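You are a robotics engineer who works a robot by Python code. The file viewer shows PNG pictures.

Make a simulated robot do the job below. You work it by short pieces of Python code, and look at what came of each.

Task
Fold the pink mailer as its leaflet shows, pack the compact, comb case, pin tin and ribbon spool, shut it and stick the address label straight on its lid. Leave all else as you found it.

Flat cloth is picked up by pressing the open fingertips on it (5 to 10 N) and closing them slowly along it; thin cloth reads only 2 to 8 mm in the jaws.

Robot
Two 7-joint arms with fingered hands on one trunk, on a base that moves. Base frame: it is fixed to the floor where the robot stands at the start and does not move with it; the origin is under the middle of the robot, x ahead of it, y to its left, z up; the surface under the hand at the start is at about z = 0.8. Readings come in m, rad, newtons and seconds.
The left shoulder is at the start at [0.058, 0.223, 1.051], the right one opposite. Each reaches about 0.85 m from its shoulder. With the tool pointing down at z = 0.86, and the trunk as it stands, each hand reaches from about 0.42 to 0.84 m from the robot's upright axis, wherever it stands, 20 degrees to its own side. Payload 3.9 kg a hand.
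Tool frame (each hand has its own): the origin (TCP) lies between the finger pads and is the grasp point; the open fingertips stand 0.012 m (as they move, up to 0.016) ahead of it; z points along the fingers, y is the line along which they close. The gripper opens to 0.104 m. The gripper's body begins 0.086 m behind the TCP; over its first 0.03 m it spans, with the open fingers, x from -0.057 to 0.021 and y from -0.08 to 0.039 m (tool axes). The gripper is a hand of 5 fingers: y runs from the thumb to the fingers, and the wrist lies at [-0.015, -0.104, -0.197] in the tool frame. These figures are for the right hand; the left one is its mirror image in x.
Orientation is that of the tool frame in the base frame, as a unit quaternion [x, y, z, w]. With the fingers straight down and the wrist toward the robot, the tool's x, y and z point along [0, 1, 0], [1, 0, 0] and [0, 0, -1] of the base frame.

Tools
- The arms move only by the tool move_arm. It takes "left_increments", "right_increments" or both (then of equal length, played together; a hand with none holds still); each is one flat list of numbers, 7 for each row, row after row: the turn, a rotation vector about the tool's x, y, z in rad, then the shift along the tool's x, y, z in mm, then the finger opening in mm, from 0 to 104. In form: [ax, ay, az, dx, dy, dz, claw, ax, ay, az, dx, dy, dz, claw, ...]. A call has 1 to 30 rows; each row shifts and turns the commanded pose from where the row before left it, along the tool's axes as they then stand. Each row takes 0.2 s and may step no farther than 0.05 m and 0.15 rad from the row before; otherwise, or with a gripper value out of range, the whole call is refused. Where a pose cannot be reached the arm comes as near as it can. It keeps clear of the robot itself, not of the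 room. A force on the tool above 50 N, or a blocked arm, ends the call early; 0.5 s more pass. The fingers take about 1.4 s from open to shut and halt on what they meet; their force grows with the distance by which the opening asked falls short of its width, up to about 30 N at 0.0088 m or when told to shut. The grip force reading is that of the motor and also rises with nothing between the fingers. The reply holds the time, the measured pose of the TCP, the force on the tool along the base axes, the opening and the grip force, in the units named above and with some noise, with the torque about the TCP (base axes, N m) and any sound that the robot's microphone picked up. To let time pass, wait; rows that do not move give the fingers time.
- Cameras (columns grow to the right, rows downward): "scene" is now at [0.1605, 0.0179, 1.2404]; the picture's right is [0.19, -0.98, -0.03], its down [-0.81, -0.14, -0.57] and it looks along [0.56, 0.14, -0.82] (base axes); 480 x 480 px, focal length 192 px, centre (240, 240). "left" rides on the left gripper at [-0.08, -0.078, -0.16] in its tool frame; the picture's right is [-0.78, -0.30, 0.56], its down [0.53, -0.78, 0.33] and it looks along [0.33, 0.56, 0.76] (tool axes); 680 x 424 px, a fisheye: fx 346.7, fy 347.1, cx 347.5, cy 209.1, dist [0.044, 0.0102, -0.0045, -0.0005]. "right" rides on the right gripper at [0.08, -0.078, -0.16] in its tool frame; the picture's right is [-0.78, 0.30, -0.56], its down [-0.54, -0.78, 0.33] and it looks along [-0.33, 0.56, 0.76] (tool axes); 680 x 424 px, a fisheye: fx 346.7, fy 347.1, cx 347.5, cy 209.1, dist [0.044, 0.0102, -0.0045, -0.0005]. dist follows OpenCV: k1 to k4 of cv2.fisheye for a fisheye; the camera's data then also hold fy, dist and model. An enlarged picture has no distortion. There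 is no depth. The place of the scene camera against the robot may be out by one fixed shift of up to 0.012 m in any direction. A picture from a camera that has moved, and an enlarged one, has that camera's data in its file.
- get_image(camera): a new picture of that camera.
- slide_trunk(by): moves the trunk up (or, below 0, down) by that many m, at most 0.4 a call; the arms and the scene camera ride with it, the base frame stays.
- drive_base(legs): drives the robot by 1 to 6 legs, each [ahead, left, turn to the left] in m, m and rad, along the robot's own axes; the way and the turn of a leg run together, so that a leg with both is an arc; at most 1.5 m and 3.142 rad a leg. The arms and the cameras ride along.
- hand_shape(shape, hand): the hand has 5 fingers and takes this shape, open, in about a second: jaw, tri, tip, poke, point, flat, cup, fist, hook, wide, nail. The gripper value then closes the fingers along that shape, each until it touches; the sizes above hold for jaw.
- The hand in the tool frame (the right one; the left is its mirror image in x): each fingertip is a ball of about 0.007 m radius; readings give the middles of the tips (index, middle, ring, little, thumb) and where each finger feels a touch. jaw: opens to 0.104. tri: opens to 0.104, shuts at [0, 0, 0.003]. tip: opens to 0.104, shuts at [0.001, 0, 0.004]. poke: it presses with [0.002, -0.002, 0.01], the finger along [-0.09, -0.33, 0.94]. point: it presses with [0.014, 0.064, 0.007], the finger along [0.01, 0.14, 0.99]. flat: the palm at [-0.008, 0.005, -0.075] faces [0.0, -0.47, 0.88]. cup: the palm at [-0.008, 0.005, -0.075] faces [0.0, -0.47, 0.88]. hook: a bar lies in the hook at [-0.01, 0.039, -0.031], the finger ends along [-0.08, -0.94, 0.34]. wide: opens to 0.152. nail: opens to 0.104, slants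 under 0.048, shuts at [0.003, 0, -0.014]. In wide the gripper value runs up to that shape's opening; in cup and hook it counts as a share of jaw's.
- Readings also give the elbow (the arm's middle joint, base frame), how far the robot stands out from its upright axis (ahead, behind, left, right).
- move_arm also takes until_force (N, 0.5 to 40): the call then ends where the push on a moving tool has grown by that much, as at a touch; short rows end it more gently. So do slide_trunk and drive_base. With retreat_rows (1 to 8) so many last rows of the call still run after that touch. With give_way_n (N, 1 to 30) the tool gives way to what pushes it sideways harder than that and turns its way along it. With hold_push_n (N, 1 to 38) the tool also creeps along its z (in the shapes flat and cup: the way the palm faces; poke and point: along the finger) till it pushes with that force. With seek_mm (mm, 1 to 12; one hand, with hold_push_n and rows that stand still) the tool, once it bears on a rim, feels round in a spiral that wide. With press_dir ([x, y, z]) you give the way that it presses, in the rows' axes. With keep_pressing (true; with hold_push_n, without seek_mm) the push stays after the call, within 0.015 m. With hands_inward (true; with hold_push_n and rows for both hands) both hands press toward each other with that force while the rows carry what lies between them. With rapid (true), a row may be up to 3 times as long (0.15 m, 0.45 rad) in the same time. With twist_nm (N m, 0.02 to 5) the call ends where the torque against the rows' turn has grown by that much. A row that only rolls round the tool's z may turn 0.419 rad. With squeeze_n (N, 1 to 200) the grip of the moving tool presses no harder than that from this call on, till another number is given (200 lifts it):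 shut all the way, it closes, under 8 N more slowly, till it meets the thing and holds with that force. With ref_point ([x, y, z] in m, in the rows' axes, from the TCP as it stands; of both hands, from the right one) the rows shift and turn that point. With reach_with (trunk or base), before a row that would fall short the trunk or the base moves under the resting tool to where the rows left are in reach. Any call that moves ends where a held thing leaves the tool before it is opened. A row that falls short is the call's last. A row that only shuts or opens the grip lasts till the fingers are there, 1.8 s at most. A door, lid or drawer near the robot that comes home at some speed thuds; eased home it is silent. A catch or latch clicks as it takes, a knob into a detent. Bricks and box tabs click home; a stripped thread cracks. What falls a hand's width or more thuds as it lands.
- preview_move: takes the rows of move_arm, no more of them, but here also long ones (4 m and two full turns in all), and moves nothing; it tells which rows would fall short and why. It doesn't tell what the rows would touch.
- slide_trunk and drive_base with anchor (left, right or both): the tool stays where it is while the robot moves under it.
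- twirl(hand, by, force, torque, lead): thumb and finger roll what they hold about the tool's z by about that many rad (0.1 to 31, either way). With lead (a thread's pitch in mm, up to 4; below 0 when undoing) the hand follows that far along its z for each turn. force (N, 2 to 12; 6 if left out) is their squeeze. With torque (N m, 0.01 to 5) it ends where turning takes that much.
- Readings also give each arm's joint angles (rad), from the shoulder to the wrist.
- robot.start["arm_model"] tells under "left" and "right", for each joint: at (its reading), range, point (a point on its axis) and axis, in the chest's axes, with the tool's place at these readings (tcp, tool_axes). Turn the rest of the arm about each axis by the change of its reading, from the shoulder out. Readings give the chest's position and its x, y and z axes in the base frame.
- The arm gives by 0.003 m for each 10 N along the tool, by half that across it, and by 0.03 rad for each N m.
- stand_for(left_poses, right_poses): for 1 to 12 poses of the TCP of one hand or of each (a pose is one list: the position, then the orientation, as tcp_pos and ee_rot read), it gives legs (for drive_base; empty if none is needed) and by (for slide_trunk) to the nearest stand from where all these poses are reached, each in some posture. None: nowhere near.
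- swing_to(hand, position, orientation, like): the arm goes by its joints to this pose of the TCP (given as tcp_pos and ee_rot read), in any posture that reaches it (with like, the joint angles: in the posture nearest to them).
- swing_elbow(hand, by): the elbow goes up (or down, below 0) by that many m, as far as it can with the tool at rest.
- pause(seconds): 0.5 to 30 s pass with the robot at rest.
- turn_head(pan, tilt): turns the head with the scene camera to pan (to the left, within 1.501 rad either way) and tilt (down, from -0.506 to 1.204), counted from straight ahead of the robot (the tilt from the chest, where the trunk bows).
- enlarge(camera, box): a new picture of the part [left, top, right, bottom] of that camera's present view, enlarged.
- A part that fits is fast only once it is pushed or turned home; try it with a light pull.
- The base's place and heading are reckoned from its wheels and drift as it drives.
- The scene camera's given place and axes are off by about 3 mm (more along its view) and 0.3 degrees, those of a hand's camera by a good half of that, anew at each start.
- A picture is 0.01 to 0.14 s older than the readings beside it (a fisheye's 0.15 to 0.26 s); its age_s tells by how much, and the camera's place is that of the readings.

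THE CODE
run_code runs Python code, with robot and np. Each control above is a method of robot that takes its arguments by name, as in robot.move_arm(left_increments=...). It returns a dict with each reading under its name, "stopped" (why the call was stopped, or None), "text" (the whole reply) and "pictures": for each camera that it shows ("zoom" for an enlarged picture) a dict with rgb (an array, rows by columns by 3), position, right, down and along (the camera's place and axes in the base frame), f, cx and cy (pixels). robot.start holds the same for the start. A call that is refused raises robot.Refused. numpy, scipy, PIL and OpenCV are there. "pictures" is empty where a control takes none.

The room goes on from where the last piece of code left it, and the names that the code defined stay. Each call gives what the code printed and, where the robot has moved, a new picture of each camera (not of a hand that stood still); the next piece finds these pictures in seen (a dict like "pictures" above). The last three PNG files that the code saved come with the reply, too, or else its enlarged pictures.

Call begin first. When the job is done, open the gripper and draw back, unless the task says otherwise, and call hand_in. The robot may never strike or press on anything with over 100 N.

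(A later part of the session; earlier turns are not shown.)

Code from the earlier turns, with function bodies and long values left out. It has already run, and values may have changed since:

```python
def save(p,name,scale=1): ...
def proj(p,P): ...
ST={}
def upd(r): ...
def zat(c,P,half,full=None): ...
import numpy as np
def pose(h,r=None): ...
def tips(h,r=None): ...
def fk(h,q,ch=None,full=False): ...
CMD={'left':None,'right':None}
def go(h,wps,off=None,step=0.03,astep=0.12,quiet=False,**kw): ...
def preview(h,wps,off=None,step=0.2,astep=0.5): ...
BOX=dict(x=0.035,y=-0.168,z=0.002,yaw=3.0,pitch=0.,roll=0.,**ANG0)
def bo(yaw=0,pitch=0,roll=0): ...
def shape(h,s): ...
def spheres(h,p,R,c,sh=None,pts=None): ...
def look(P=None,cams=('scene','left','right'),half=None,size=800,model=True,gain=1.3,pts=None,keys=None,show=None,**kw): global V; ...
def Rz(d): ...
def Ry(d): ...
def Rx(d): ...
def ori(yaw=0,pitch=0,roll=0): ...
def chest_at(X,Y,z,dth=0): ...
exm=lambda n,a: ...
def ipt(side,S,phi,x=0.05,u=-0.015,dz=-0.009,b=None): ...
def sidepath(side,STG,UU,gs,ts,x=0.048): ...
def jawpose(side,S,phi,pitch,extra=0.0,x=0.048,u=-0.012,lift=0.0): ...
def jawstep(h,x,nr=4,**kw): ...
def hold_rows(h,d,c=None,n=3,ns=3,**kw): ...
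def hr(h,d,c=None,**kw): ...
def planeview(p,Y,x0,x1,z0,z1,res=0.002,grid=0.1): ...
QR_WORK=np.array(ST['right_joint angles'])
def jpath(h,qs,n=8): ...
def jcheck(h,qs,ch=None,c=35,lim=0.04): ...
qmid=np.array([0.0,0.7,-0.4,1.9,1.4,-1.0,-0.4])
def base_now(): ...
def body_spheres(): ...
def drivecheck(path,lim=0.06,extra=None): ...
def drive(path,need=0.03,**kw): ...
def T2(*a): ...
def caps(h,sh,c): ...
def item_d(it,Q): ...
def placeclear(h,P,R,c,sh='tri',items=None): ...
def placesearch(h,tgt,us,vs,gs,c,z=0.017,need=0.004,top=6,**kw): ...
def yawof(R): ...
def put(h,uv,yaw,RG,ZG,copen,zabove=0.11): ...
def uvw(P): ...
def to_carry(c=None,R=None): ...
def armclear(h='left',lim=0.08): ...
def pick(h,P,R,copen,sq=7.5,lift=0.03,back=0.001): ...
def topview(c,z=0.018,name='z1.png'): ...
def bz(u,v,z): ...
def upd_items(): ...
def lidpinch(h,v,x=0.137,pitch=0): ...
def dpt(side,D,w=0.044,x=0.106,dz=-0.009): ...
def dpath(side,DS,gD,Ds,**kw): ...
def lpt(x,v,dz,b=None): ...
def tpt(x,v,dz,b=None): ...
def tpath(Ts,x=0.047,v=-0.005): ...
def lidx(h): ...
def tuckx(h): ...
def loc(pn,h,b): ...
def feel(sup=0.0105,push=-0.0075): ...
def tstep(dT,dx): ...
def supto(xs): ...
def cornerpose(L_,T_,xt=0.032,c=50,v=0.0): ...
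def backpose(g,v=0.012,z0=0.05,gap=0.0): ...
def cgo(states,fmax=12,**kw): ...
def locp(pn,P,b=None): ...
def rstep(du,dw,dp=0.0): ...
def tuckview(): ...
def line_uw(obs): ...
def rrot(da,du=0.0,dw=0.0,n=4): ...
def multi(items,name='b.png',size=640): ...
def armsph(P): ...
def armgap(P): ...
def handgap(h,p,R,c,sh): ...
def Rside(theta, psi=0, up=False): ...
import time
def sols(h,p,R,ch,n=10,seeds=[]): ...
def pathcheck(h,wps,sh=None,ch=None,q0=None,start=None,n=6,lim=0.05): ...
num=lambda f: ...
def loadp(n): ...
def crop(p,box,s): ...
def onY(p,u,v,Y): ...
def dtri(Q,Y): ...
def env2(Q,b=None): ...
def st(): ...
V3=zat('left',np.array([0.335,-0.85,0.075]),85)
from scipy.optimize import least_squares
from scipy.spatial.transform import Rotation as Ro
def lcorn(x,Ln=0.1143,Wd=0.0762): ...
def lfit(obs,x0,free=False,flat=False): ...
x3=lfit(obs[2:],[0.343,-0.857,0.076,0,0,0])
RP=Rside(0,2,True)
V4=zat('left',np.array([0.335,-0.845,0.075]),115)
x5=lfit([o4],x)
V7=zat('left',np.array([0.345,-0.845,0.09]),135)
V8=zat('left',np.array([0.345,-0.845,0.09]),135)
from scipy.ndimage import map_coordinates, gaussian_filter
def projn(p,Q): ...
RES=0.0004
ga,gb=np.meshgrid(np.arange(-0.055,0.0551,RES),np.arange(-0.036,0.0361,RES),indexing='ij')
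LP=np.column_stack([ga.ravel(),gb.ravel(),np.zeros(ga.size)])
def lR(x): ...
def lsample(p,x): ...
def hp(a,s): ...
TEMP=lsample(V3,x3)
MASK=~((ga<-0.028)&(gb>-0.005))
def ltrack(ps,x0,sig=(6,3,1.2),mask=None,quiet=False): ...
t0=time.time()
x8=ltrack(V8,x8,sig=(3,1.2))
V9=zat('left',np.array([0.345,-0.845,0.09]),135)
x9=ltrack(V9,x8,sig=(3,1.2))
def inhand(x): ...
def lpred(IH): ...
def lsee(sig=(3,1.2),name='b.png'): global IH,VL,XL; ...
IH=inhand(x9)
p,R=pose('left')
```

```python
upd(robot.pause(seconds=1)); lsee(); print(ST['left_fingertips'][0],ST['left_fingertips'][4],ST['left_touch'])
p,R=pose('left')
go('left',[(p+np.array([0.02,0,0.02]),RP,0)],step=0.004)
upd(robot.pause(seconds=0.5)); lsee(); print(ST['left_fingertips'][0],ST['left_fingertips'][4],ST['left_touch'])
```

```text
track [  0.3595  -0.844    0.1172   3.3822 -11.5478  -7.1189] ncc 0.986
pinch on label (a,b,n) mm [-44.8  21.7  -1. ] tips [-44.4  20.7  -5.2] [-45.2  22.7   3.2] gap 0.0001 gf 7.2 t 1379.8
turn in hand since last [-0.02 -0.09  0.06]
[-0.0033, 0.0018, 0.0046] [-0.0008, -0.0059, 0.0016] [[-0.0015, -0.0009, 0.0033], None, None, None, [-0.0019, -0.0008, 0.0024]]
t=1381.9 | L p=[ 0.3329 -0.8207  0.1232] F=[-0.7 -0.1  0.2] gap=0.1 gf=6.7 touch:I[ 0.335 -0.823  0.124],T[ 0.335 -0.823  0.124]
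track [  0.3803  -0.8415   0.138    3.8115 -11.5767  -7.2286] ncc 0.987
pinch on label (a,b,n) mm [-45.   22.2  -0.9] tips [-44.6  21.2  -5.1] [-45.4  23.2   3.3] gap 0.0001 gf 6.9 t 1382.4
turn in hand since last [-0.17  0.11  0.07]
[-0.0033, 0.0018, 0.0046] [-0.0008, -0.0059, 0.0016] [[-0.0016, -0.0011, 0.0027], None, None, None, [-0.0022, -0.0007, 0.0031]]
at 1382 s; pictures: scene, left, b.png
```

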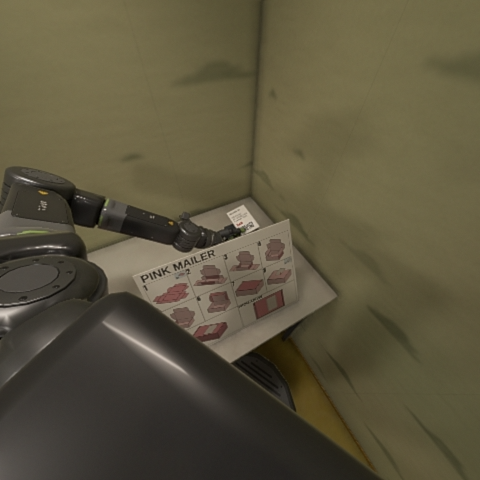

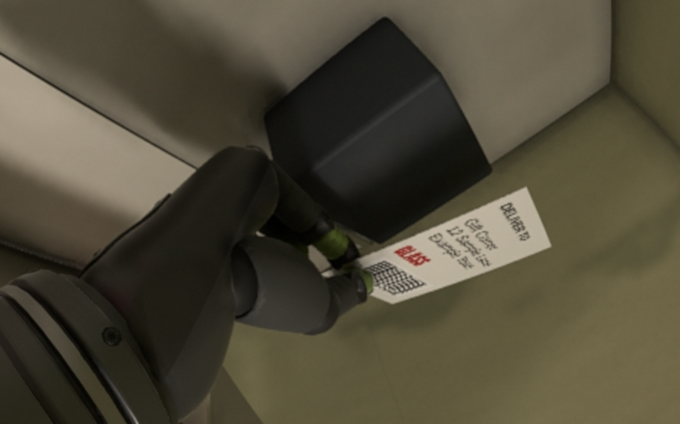

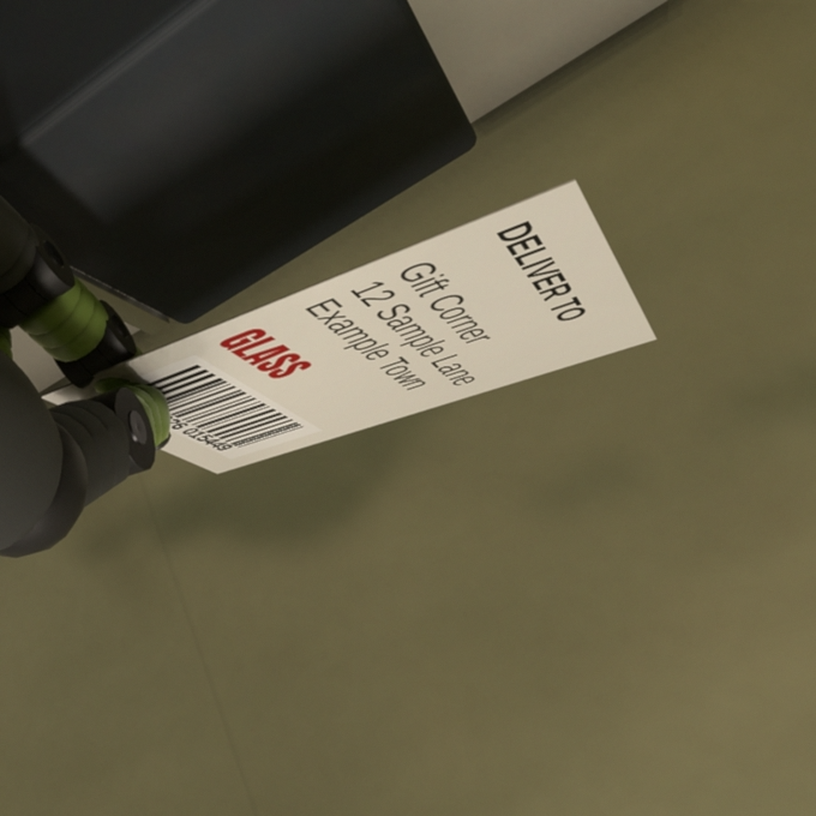

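```python
w=[(np.array([0.36,-0.83,0.20]),RP,0),(np.array([0.365,-0.87,0.33]),RP,0)]
pathcheck('left',w,sh='tip')
ZL=0.0715
def place_pose(th,dz=0.0,du=0,dv=0,pitch=0):
    RB=Rz(BOX['yaw']); RL=RB@Ry(pitch)@Rx(th)
    edge=bz(du,-0.020-0.0381+dv,ZL+dz+0.0003)
    c=edge+RL@np.array([0,0.0381,0])
    R=RL@IH[1].T; p=c-R@IH[0]
    return p,R
for th in (10,14,18,22,26):
    p,R=place_pose(th); n,C,Rr=spheres('left',p,R,0,'tip'); U=np.array([uvw(c) for c in C])
    d=np.linalg.norm(np.maximum(np.abs(U-np.array([0,0,0.036]))-np.array([0.076,0.118,0.0365]),0),axis=1)-Rr
    print(th,np.round(p,3),{k:round(d[n==k].min()*1000) for k in 'IMRLTP'},np.round(R[:,2],2))
    n,C,Rr=spheres('left',p,R,14,'tip'); U=np.array([uvw(c) for c in C])
    d=np.linalg.norm(np.maximum(np.abs(U-np.array([0,0,0.036]))-np.array([0.076,0.118,0.0365]),0),axis=1)-Rr
    print('   open14',{k:round(d[n==k].min()*1000) for k in 'IMRLTP'})
p,R=place_pose(20)
for stn in [(-0.33,-0.15,0),(-0.33,-0.25,0),(-0.28,-0.2,-10),(-0.33,-0.05,-15),(-0.36,-0.3,15),(-0.30,-0.1,0)]:
    for cz in (0.38,0.4685):
        S=sols('left',p,R,chest_at(stn[0],stn[1],cz,stn[2]),n=10); S=[s for s in S if s[1]>0.3]; S.sort(key=lambda s:-s[4][2])
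        if S: s=S[len(S)//3]; print(stn,cz,np.round(s[0],2),'m%.2f'%s[1],s[3],round(s[2]*1000),np.round(s[4],2))
```

```text
0 e0.000 m0.49 [ 1.37  1.38 -1.92  2.02  0.57 -0.25 -2.33] elb [ 0.36 -0.37  0.45] arm:leaflet=48 h:disp(I)=32
1 e0.000 m0.24 [ 1.92  1.35 -2.08  2.06  1.25 -0.49 -2.76] elb [ 0.37 -0.38  0.49] 
10 [ 0.111 -0.145  0.081] {'I': -10, 'M': -8, 'R': -3, 'L': 12, 'T': 6, 'P': -4} [-0.   -0.95 -0.3 ]
   open14 {'I': -10, 'M': -8, 'R': -3, 'L': 12, 'T': 12, 'P': -4}
14 [ 0.111 -0.146  0.085] {'I': -5, 'M': 0, 'R': 5, 'L': 17, 'T': 10, 'P': 6} [-0.01 -0.93 -0.36]
   open14 {'I': -10, 'M': 0, 'R': 5, 'L': 17, 'T': 16, 'P': 6}
18 [ 0.111 -0.147  0.09 ] {'I': 1, 'M': 7, 'R': 13, 'L': 23, 'T': 14, 'P': 17} [-0.01 -0.9  -0.43]
   open14 {'I': -7, 'M': 7, 'R': 13, 'L': 23, 'T': 20, 'P': 17}
22 [ 0.111 -0.148  0.094] {'I': 6, 'M': 15, 'R': 20, 'L': 30, 'T': 18, 'P': 27} [-0.01 -0.87 -0.49]
   open14 {'I': -1, 'M': 15, 'R': 20, 'L': 30, 'T': 23, 'P': 27}
26 [ 0.111 -0.15   0.098] {'I': 11, 'M': 22, 'R': 28, 'L': 37, 'T': 21, 'P': 37} [-0.01 -0.84 -0.55]
   open14 {'I': 4, 'M': 22, 'R': 28, 'L': 37, 'T': 27, 'P': 37}
(-0.33, -0.15, 0) 0.38 [ 1.36  0.59 -1.56  1.69 -1.43  1.14 -0.42] m0.82 box 109 [-0.03  0.24  0.31]
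(-0.33, -0.15, 0) 0.4685 [ 1.1   0.52 -1.49  1.51 -1.57  1.1  -0.56] m0.90 box 109 [-0.05  0.22  0.34]
(-0.33, -0.25, 0) 0.38 [ 1.22  0.83 -1.36  1.73  1.71 -1.28  2.52] m0.48 box 109 [-0.09  0.2   0.29]
(-0.33, -0.25, 0) 0.4685 [ 0.93  0.73 -1.24  1.55 -1.59  1.25 -0.76] m0.76 box 109 [-0.11  0.18  0.32]
(-0.28, -0.2, -10) 0.38 [ 0.97  1.   -1.15  2.08 -1.61  1.25 -0.31] m0.44 box 109 [-0.02  0.25  0.27]
(-0.28, -0.2, -10) 0.4685 [ 0.94  0.95 -1.41  1.9  -1.67  1.02 -0.43] m0.61 box 109 [-0.02  0.24  0.35]
(-0.33, -0.05, -15) 0.38 [ 1.18  0.65 -1.34  1.8  -1.67  1.2  -0.11] m0.71 box 109 [0.04 0.27 0.27]
(-0.33, -0.05, -15) 0.4685 [ 0.94  0.58 -1.3   1.62 -1.79  1.13 -0.26] m0.88 box 109 [0.01 0.26 0.31]
(-0.36, -0.3, 15) 0.38 [ 1.39  0.47 -1.54  1.29 -1.27  1.34 -0.95] m0.66 box 109 [-0.14  0.12  0.31]
(-0.36, -0.3, 15) 0.4685 [ 1.2   0.38 -1.54  1.07 -1.34  1.27 -1.11] m0.74 box 109 [-0.15  0.09  0.36]
(-0.3, -0.1, 0) 0.38 [ 1.35  0.5  -1.57  1.75 -1.52  1.11 -0.25] m0.76 box 109 [0.01 0.26 0.3 ]
(-0.3, -0.1, 0) 0.4685 [ 1.11  0.44 -1.54  1.58 -1.65  1.06 -0.39] m0.84 box 109 [-0.01  0.25  0.33]
at 1382 s; pictures: none, as the robot has not moved
```

```python
print(np.round(ST['left_joint angles'],2))
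w=[(np.array([0.345,-0.81,0.135]),Rside(0,-8,True),0),(np.array([0.35,-0.80,0.145]),Rside(0,-16,True),0),(np.array([0.35,-0.79,0.16]),Rside(0,-24,True),0),(np.array([0.35,-0.79,0.22]),Rside(0,-32,True),0),(np.array([0.34,-0.80,0.35]),Rside(0,-36,True),0)]
q=pathcheck('left',w,sh='tip',n=10)
print(preview('left',w))
```

```text
[ 1.09  1.28 -1.86  1.96 -0.3  -0.28 -1.55]
0 e0.000 m0.57 [ 1.02  1.35 -1.72  1.86 -1.1   0.06 -0.86] elb [ 0.36 -0.37  0.42] h:disp(I)=21
1 e0.000 m0.66 [ 0.3   1.32 -0.83  1.79 -1.04  0.4  -1.11] elb [ 0.34 -0.34  0.38] h:disp(I)=35
2 e0.000 m0.73 [ 0.24  1.32 -0.68  1.73 -0.94  0.61 -1.29] elb [ 0.34 -0.33  0.38] h:disp(I)=49
3 e0.000 m0.78 [ 0.36  1.36 -0.64  1.72 -0.9   0.84 -1.29] elb [ 0.35 -0.34  0.4 ] 
4 e0.000 m0.72 [ 0.79  1.43 -0.76  1.79 -0.89  1.07 -1.05] elb [ 0.35 -0.34  0.44] 
every row is in reach
left fingertips at the last pose, as now bent (base frame): [[0.678, -0.211, 1.148], [0.689, -0.149, 1.152], [0.677, -0.136, 1.154], [0.668, -0.127, 1.157], [0.677, -0.209, 1.156]]
at 1382 s; pictures: scene
```

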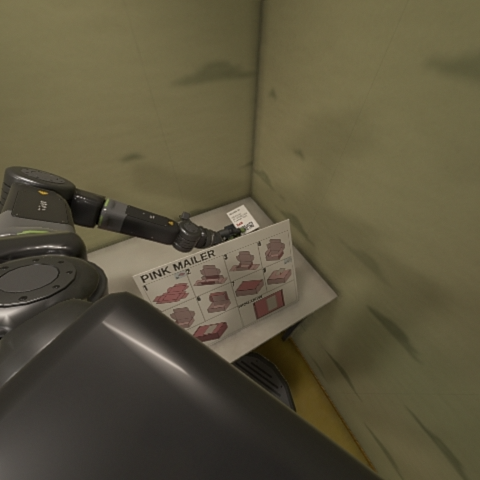

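```python
go('left',w[:3],step=0.008,astep=0.03); st(); lsee()
```

```text
t=1385.9 | L p=[ 0.3499 -0.793   0.1601] F=[ 0.1  0.6 -0.3] gap=0.1 gf=7.0 touch:I[ 0.351 -0.796  0.161],T[ 0.35  -0.797  0.161]
q [ 1.32  1.39 -1.96  1.74 -0.42  0.44 -1.66] elb [ 0.3665 -0.3673  0.4461]
{}
track [  0.3838  -0.83     0.1733 -22.2305  -7.2096 -11.2908] ncc 0.985
pinch on label (a,b,n) mm [-44.3  19.5  -0.2] tips [-43.9  18.5  -4.3] [-44.7  20.5   4. ] gap 0.0001 gf 7.0 t 1385.9
turn in hand since last [-0.01  0.06  0.04]
at 1386 s; pictures: scene, left, b.png
```

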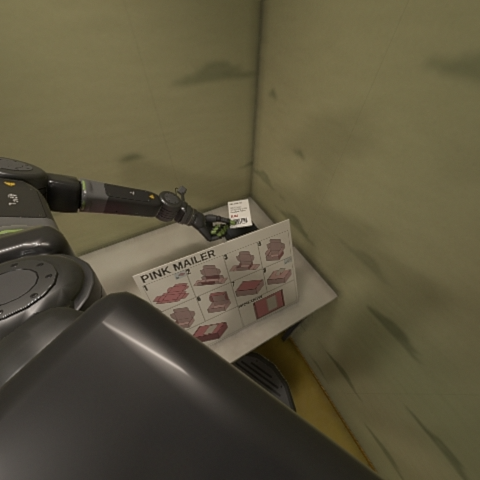

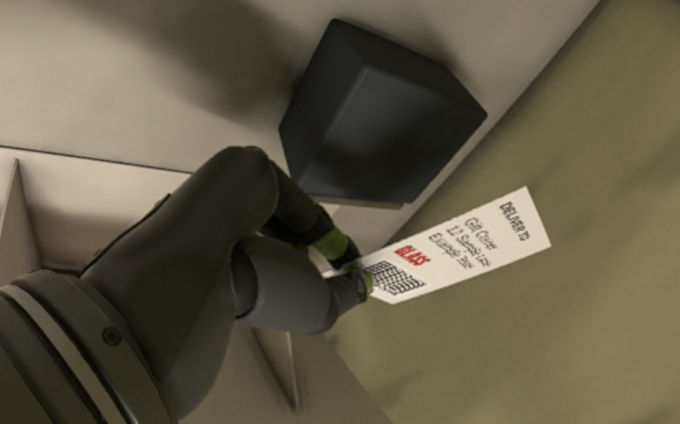

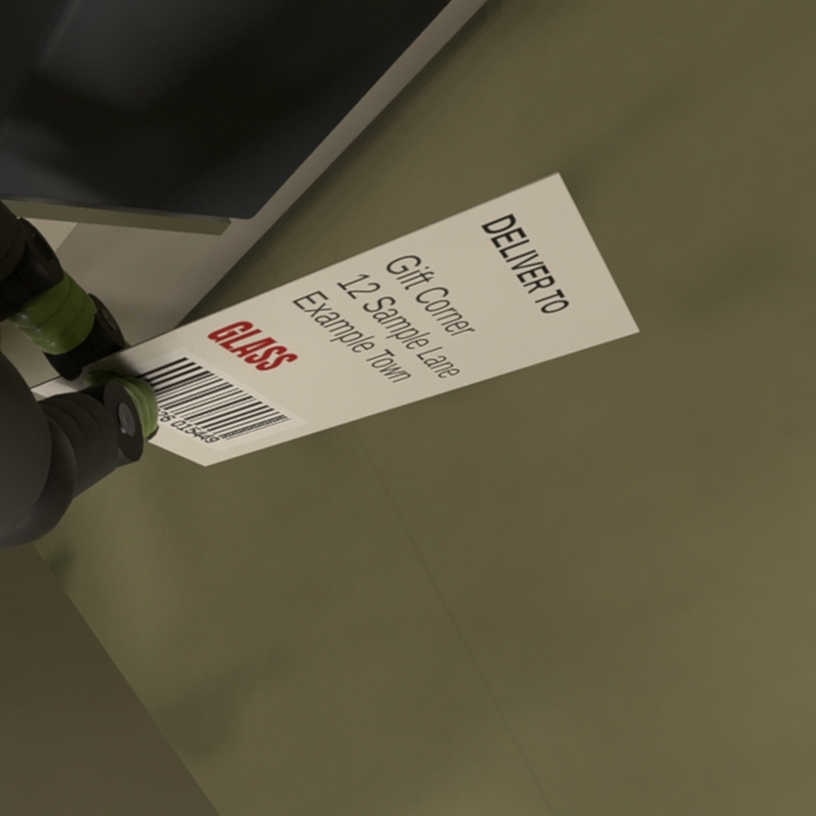

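```python
go('left',w[3:],step=0.012,astep=0.04); upd(robot.pause(seconds=0.5)); st(); lsee()
print(drivecheck([(-0.24,-0.55,-30),(-0.40,-0.42,0),(-0.49,-0.28,0)]))
```

```text
t=1389.5 | L p=[ 0.3421 -0.7977  0.3506] F=[ 0.8 -0.2 -0.2] gap=0.1 gf=6.8 touch:I[ 0.341 -0.801  0.352],T[ 0.342 -0.8    0.352]
q [ 1.68  1.48 -1.73  1.8  -0.76  0.98 -1.13] elb [ 0.3559 -0.3439  0.4717]
{}
track [  0.3653  -0.842    0.3648 -34.2698  -5.188  -13.5046] ncc 0.986
pinch on label (a,b,n) mm [-45.5  21.3  -0.9] tips [-46.1  20.7  -4.2] [-45.   22.    2.5] gap 0.0001 gf 7.3 t 1390.0
turn in hand since last [-0.38 -0.72 -0.39]
0 (np.float64(-0.24), np.float64(-0.55), np.float64(-30.0)) clear
1 (np.float64(-0.4), np.float64(-0.42), np.float64(0.0)) clear
2 (np.float64(-0.49), np.float64(-0.28), np.float64(0.0)) clear
9
at 1390 s; pictures: scene, left, b.png
```

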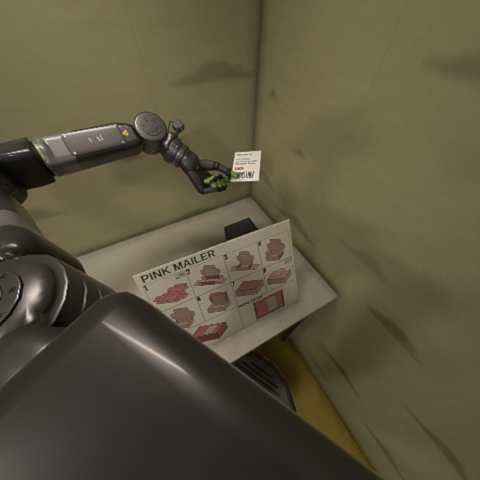

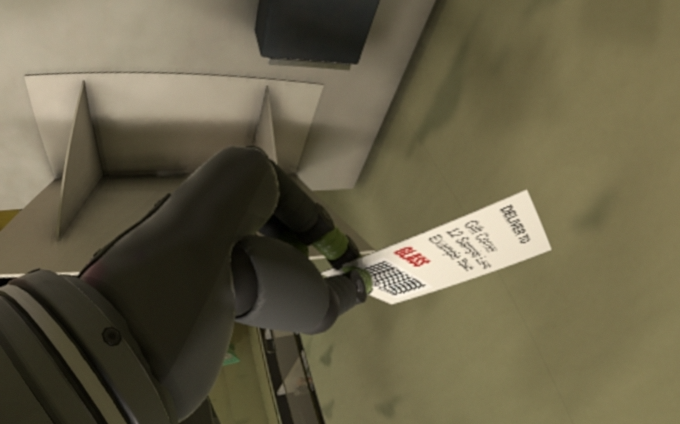

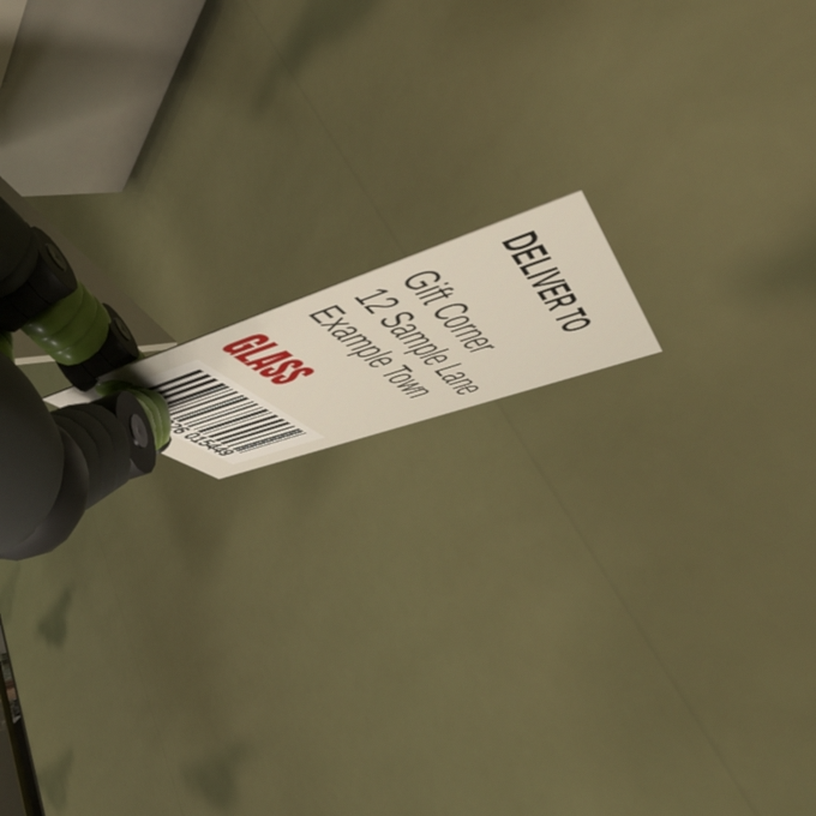

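```python
drive([(-0.24,-0.55,-30)]); upd(robot.pause(seconds=0.5)); lsee()
print(ST['left_fingertips'][0],ST['left_fingertips'][4])
drive([(-0.40,-0.42,0),(-0.49,-0.28,0)]); upd(robot.turn_head(pan=0.1,tilt=0.7)); lsee()
print(ST['left_fingertips'][0],ST['left_fingertips'][4], pose('left')[0])
```

```text
0 (np.float64(-0.24), np.float64(-0.55), np.float64(-30.0)) clear
base [ -0.244  -0.547 -30.37 ]  
track [  0.3281  -0.5421   0.3635  -6.2338 -10.0951  -9.39  ] ncc 0.989
pinch on label (a,b,n) mm [-46.6  21.4  -1. ] tips [-47.1  20.7  -4.4] [-46.1  22.    2.3] gap 0.0001 gf 6.6 t 1393.1
turn in hand since last [-0.03  0.76  0.08]
[-0.0012, 0.0023, 0.004] [-0.0008, -0.0042, 0.0017]
0 (np.float64(-0.4), np.float64(-0.42), np.float64(0.0)) leaflet:l.L=59
1 (np.float64(-0.49), np.float64(-0.28), np.float64(0.0)) clear
base [-0.394 -0.422  0.57 ]  
base [-0.488 -0.278  0.341]  
track [ -0.0023   0.0183   0.3646  24.7547 -13.5463  -2.9984] ncc 0.987
pinch on label (a,b,n) mm [-45.6  21.2   0.3] tips [-45.2  20.5  -4.4] [-46.   21.8   4.9] gap 0.0001 gf 7.3 t 1400.0
turn in hand since last [-0.09 -0.06  0.02]
[-0.0033, 0.0018, 0.0041] [-0.0007, -0.0069, 0.0016] [-0.0542  0.0197  0.3505]
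at 1400 s; pictures: scene, right, left, b.png
```

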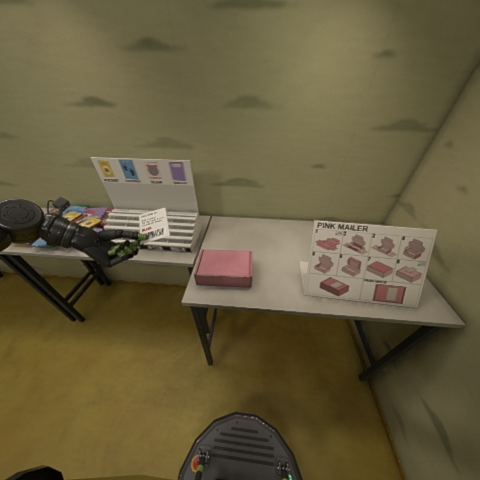

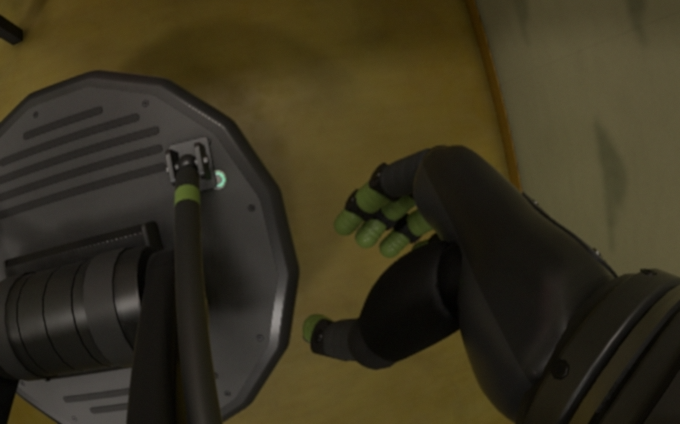

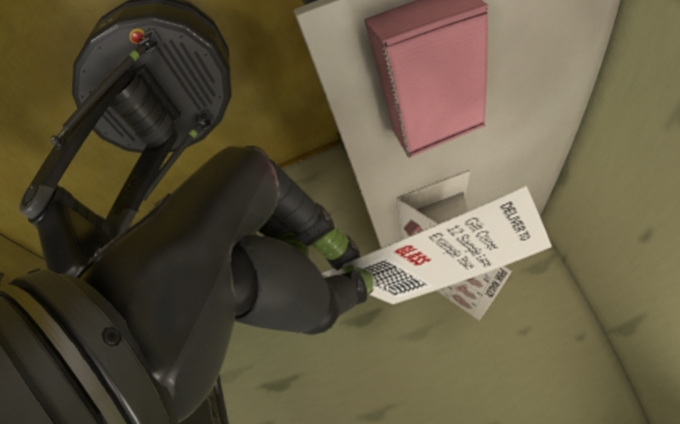

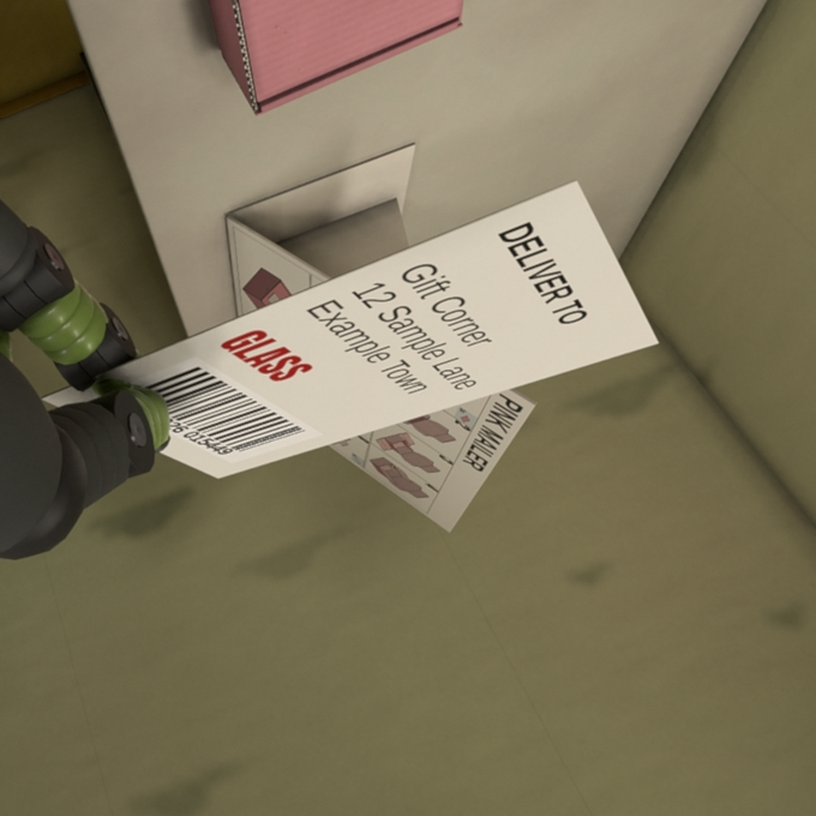

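```python
qn=np.array(ST['right_joint angles'])
qs=jpath('right',[qn,qmid,QR_WORK]); jcheck('right',qs)
print([np.round(fk('right',q)[0],2).tolist() for q in qs[1::2]])
print(np.round(fk('right',QR_WORK)[1],2))
```

```text
clear
[[-0.34, -0.54, -0.27], [-0.23, -0.5, -0.18], [-0.18, -0.45, -0.06], [-0.19, -0.4, 0.05], [-0.14, -0.41, 0.09], [-0.09, -0.42, 0.13], [-0.05, -0.43, 0.18], [-0.02, -0.44, 0.24]]
[[-0.94  0.34  0.08]
 [ 0.35  0.92  0.16]
 [-0.01  0.18 -0.98]]
at 1400 s; pictures: none, as the robot has not moved
```

```python
wps=[(fk('right',q)[0],fk('right',q)[1],50) for q in qs]
go('right',wps,step=0.035,astep=0.12)
shape('right','tip')
print(np.round(ST['right_joint angles'],2), pose('right')[0]); lsee()
def handhand(pl,Rl,cl,pr,Rr_,cr,shl='tip',shr='tip'):
    n1,C1,R1=spheres('left',pl,Rl,cl,shl); n2,C2,R2=spheres('right',pr,Rr_,cr,shr)
    D=np.linalg.norm(C1[:,None]-C2[None],axis=2)-R1[:,None]-R2[None]; i,j=np.unravel_index(np.argmin(D),D.shape)
    return round(D[i,j]*1000),str(n1[i]),str(n2[j])
pl,Rl=place_pose(22)
for roll in (0,10,20,30):
    Rr_=bo(0,0,roll); pr=bz(0,-0.054,ZL+0.011)
    print(roll,handhand(pl,Rl,10,pr,Rr_,66), np.round(Rr_[:,2],2))
n,C,Rr=spheres('right',np.zeros(3),np.eye(3),66,'tip')
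for k in 'IT': print(k,np.round(C[n==k][-1],4))
```

```text
t=1407.5 | R p=[-0.0173 -0.4386  0.2412] F=[-0.2  0.1  0.1] gap=50.2 gf=0.2
[ 0.79  0.77 -0.6   1.75  1.51 -1.27 -0.59] [-0.0182 -0.4401  0.2418]
track [  0.0001   0.0168   0.3648  24.6877 -14.306   -2.6874] ncc 0.988
pinch on label (a,b,n) mm [-45.2  22.1   0.1] tips [-45.8  21.8  -4.1] [-44.7  22.5   4.2] gap 0.0001 gf 6.6 t 1408.4
turn in hand since last [-0.06 -0.9  -0.07]
0 (19, 'W', 'C') [ 0.  0. -1.]
10 (31, 'T', 'T') [-0.01  0.17 -0.98]
20 (34, 'T', 'T') [-0.02  0.34 -0.94]
30 (34, 'T', 'T') [-0.03  0.5  -0.87]
I [0.001  0.04   0.0036]
T [ 0.     -0.0404  0.0029]
at 1408 s; pictures: scene, right, left, b.png
```

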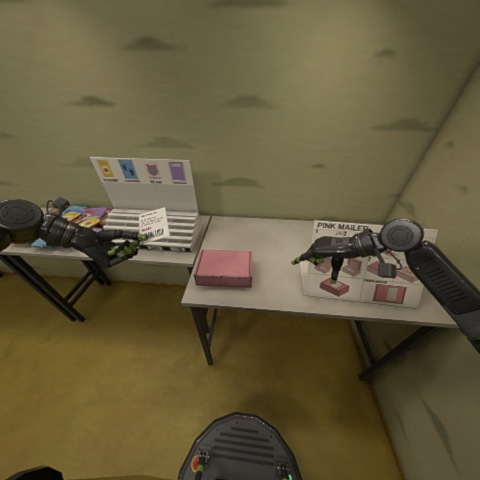

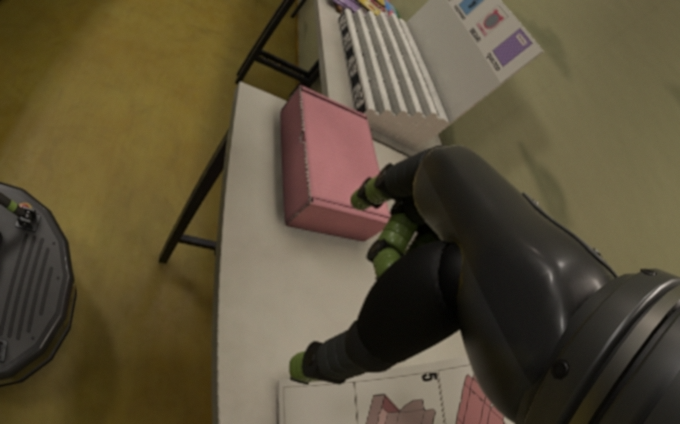

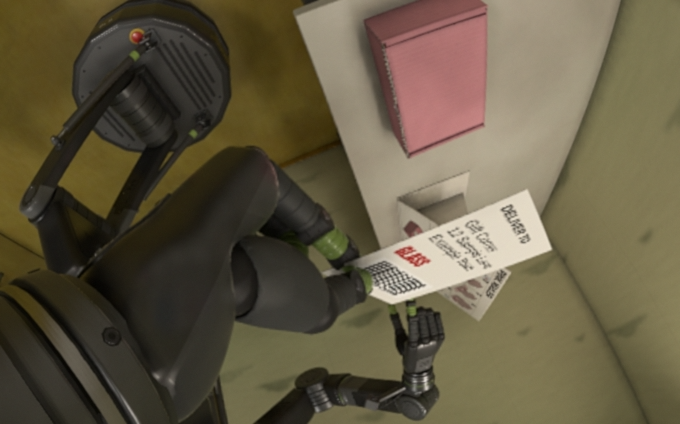

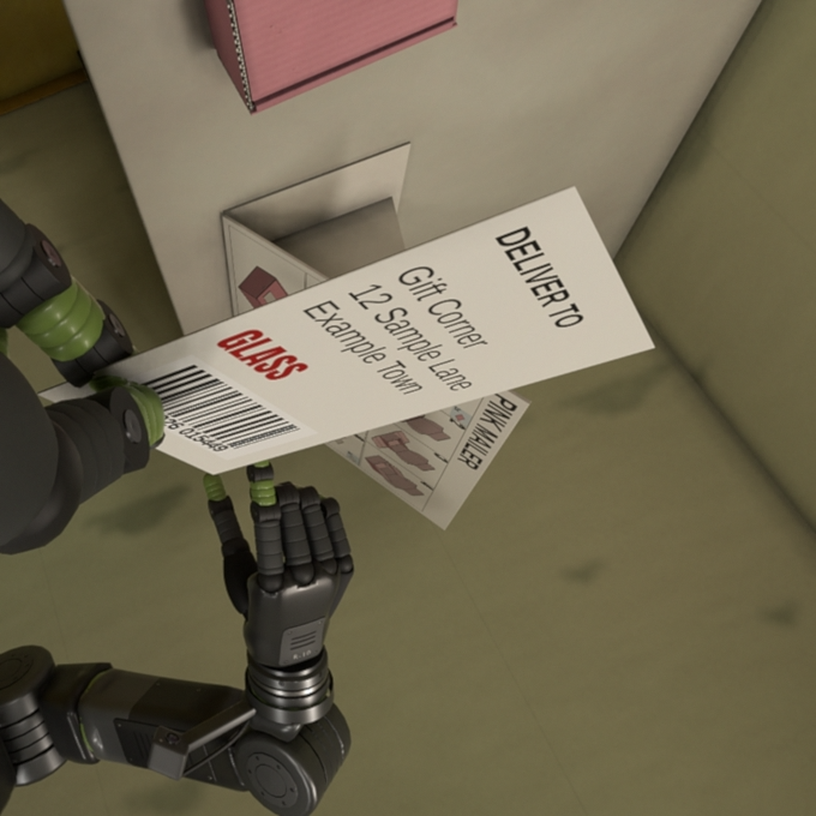

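```python
pr,Rr_=pose('right')
go('right',[(np.array([-0.05,-0.40,0.26]),ori(3,0,20),66)])
drive([(-0.35,-0.19,0)])
upd(robot.turn_head(pan=0.05,tilt=0.8))
pl,Rl=place_pose(22,dz=0.06)
pathcheck('left',[(pl+np.array([0,0.02,0.06]),Rl,0),(pl,Rl,0),(place_pose(22)[0],Rl,0)],sh='tip',n=10)
RPIN=bo(0,0,20)
pathcheck('right',[(bz(0,-0.12,0.16),RPIN,66),(bz(0,-0.054,ZL+0.011),RPIN,66)],sh='tip')
look(size=640)
```

```text
t=1411.0 | R p=[-0.0497 -0.4005  0.2594] F=[-0.4 -0.6  0. ] gap=67.7 gf=0.0
0 (np.float64(-0.35), np.float64(-0.19), np.float64(0.0)) clear
base [-0.351 -0.19   0.455]  
0 e0.000 m0.68 [ 1.4   0.66 -1.53  1.58 -1.32  1.28 -0.57] elb [-0.08  0.22  0.42] 
1 e0.000 m0.73 [ 1.27  0.58 -1.51  1.51 -1.43  1.22 -0.58] elb [-0.07  0.2   0.38] 
2 e0.000 m0.79 [ 1.14  0.54 -1.49  1.41 -1.51  1.17 -0.66] elb [-0.08  0.19  0.35] h:box(I)=7
0 e0.000 m0.41 [ 0.94  0.65 -1.13  1.77  0.72 -1.06  1.13] elb [-0.12 -0.6   0.32] 
1 e0.000 m0.77 [ 0.76  0.41 -1.08  1.59  0.47 -1.02  1.12] elb [-0.12 -0.53  0.25] h:box(T)=-1
at 1414 s; pictures: scene, right, left, a.png
```

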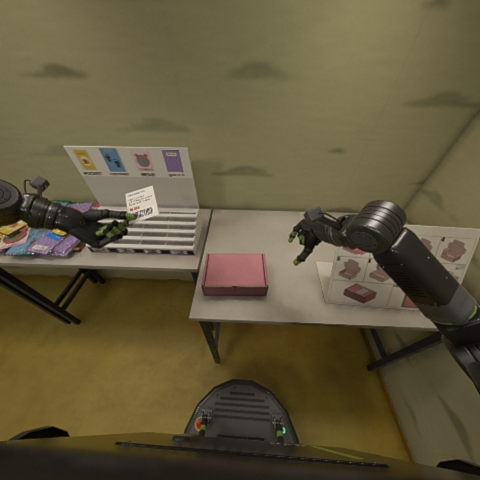

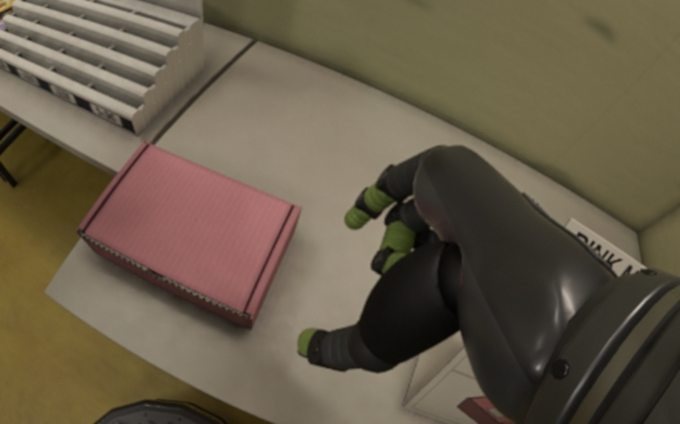

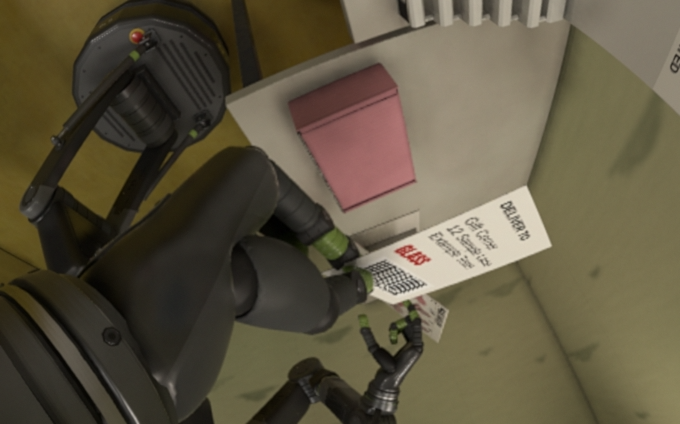

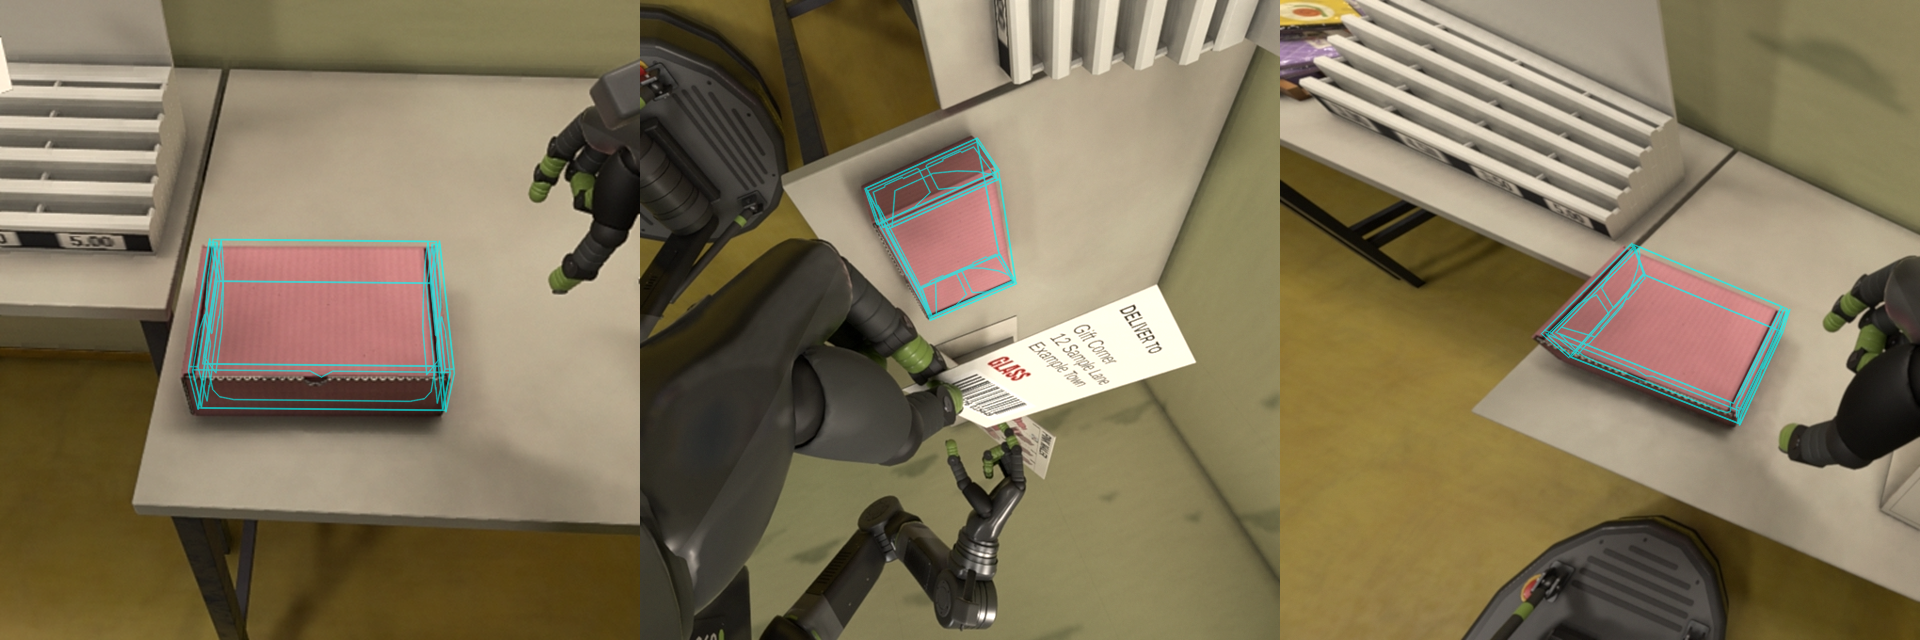

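```python
upd(robot.slide_trunk(by=-0.07)); CMD['left']=None; CMD['right']=None
BOX['x']-=0.006; BOX['y']+=0.005
pl,Rl=place_pose(22,dz=0.06)
go('left',[(pl+np.array([0,0.07,0.06]),Rl,0)],step=0.012,astep=0.04); st()
go('right',[(bz(0,-0.16,0.17),bo(0,0,20),66)],step=0.02)
upd(robot.pause(seconds=0.5)); lsee(name='c.png')
look(keys=['x','y','yaw'],size=640); print(BOX['x'],BOX['y'],BOX['yaw'])
```

```text
t=1419.9 | L p=[ 0.1045 -0.0751  0.2136] F=[-0.5  0.4 -0.1] gap=0.1 gf=6.9 touch:I[ 0.106 -0.078  0.211],T[ 0.107 -0.078  0.212]
q [ 1.33  0.78 -1.16  1.69 -1.36  1.58 -0.53] elb [-0.0976  0.2492  0.3389]
{}
t=1421.3 | R p=[ 0.1616 -0.3031  0.1706] F=[ 0.2  0.5 -0.5] gap=67.6 gf=0.1
track [ 0.1538 -0.0951  0.2055  2.6326  2.0362 21.4435] ncc 0.989
pinch on label (a,b,n) mm [-47.   20.7  -1.3] tips [-47.6  20.2  -4.8] [-46.3  21.2   2.3] gap 0.0001 gf 7.1 t 1421.8
turn in hand since last [-0.49  0.74  0.01]
x=0.1515 y=-0.1420 yaw=3.3 | n [204, 122, 157] med 0.96
0.15152531891159093 -0.14198866259160328 3.2868801551093383
at 1422 s; pictures: scene, right, left, c.png, a.png
```

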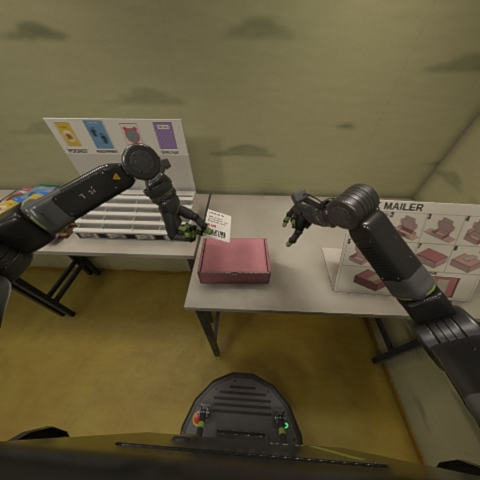

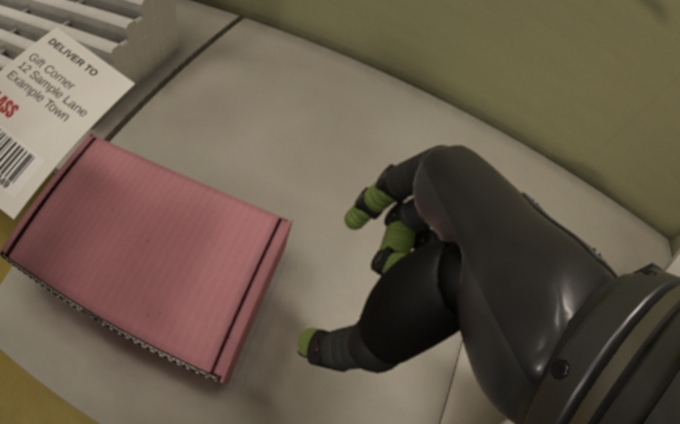

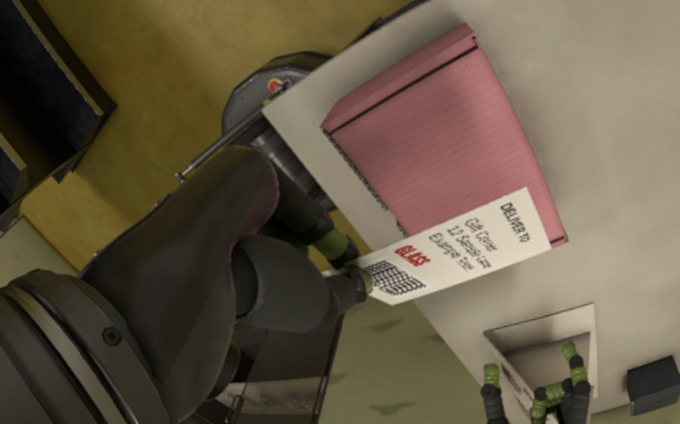

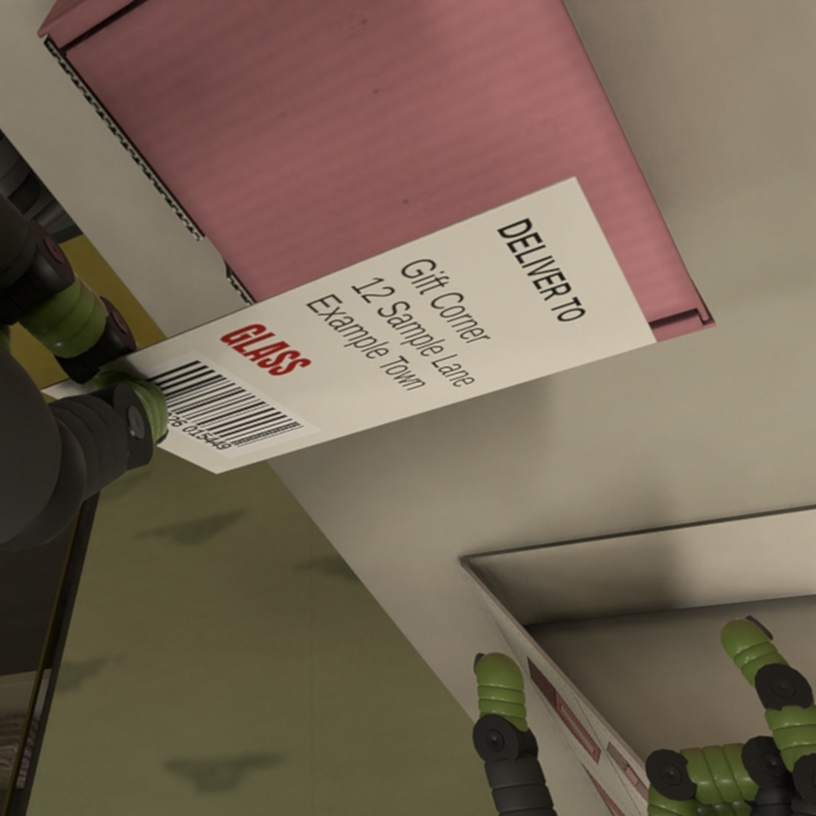

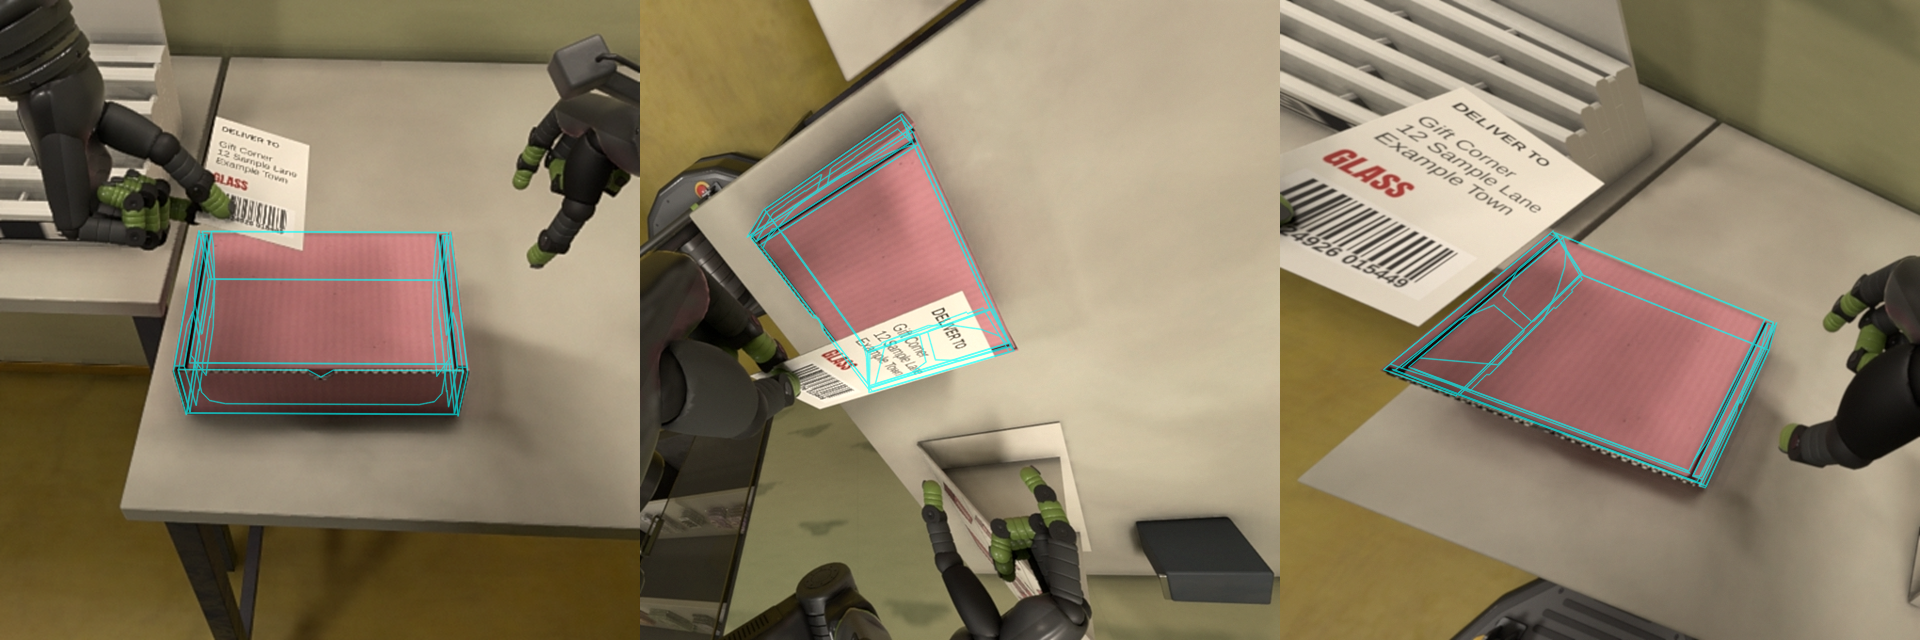

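```python
RPIN=bo(0,0,20)
PIN=lambda z,v=-0.054,u=0.0: bz(u,v,z)-RPIN@np.array([0.0005,0,0.0033])
go('right',[(PIN(0.11),RPIN,66),(PIN(0.084),RPIN,66)],step=0.015)
upd(robot.pause(seconds=0.6)); f0=np.array(ST['right_mean force']); print('f0',f0,[np.round(uvw(t),4) for t in tips('right')[[0,4]]])
for z in (0.081,0.079,0.078,0.077,0.076,0.075):
    go('right',[(PIN(z),RPIN,66),(PIN(z),RPIN,66,3)],step=0.002,quiet=True)
    f=np.array(ST['right_mean force'])-f0
    print(z,np.round(f,2),[np.round(uvw(t),4) for t in tips('right')[[0,4]]],[i for i,t in enumerate(ST.get('right_touch') or []) if t])
    if f[2]>4: break
look(size=640,model=False)
```

```text
t=1424.9 | R p=[ 0.154  -0.1945  0.0889] F=[-0.2  0.3 -0.1] gap=67.6 gf=0.0
f0 [ 0.23  0.15 -0.25] [array([ 0.0394, -0.0512,  0.0856]), array([-0.0419, -0.0518,  0.0865])]
0.081 [-0.31 -0.19  0.67] [array([ 0.038 , -0.0557,  0.0803]), array([-0.0433, -0.0563,  0.0814])] [0]
0.079 [-0.58 -0.74  2.79] [array([ 0.0414, -0.0537,  0.0775]), array([-0.0397, -0.0549,  0.0793])] [0]
0.078 [-0.5  -0.53  3.75] [array([ 0.0359, -0.0527,  0.0792]), array([-0.0379, -0.0532,  0.0791])] [0]
0.077 [-1.22 -0.13  4.2 ] [array([ 0.0433, -0.0526,  0.0781]), array([-0.0398, -0.0532,  0.0783])] [0]
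at 1431 s; pictures: scene, right, a.png
```

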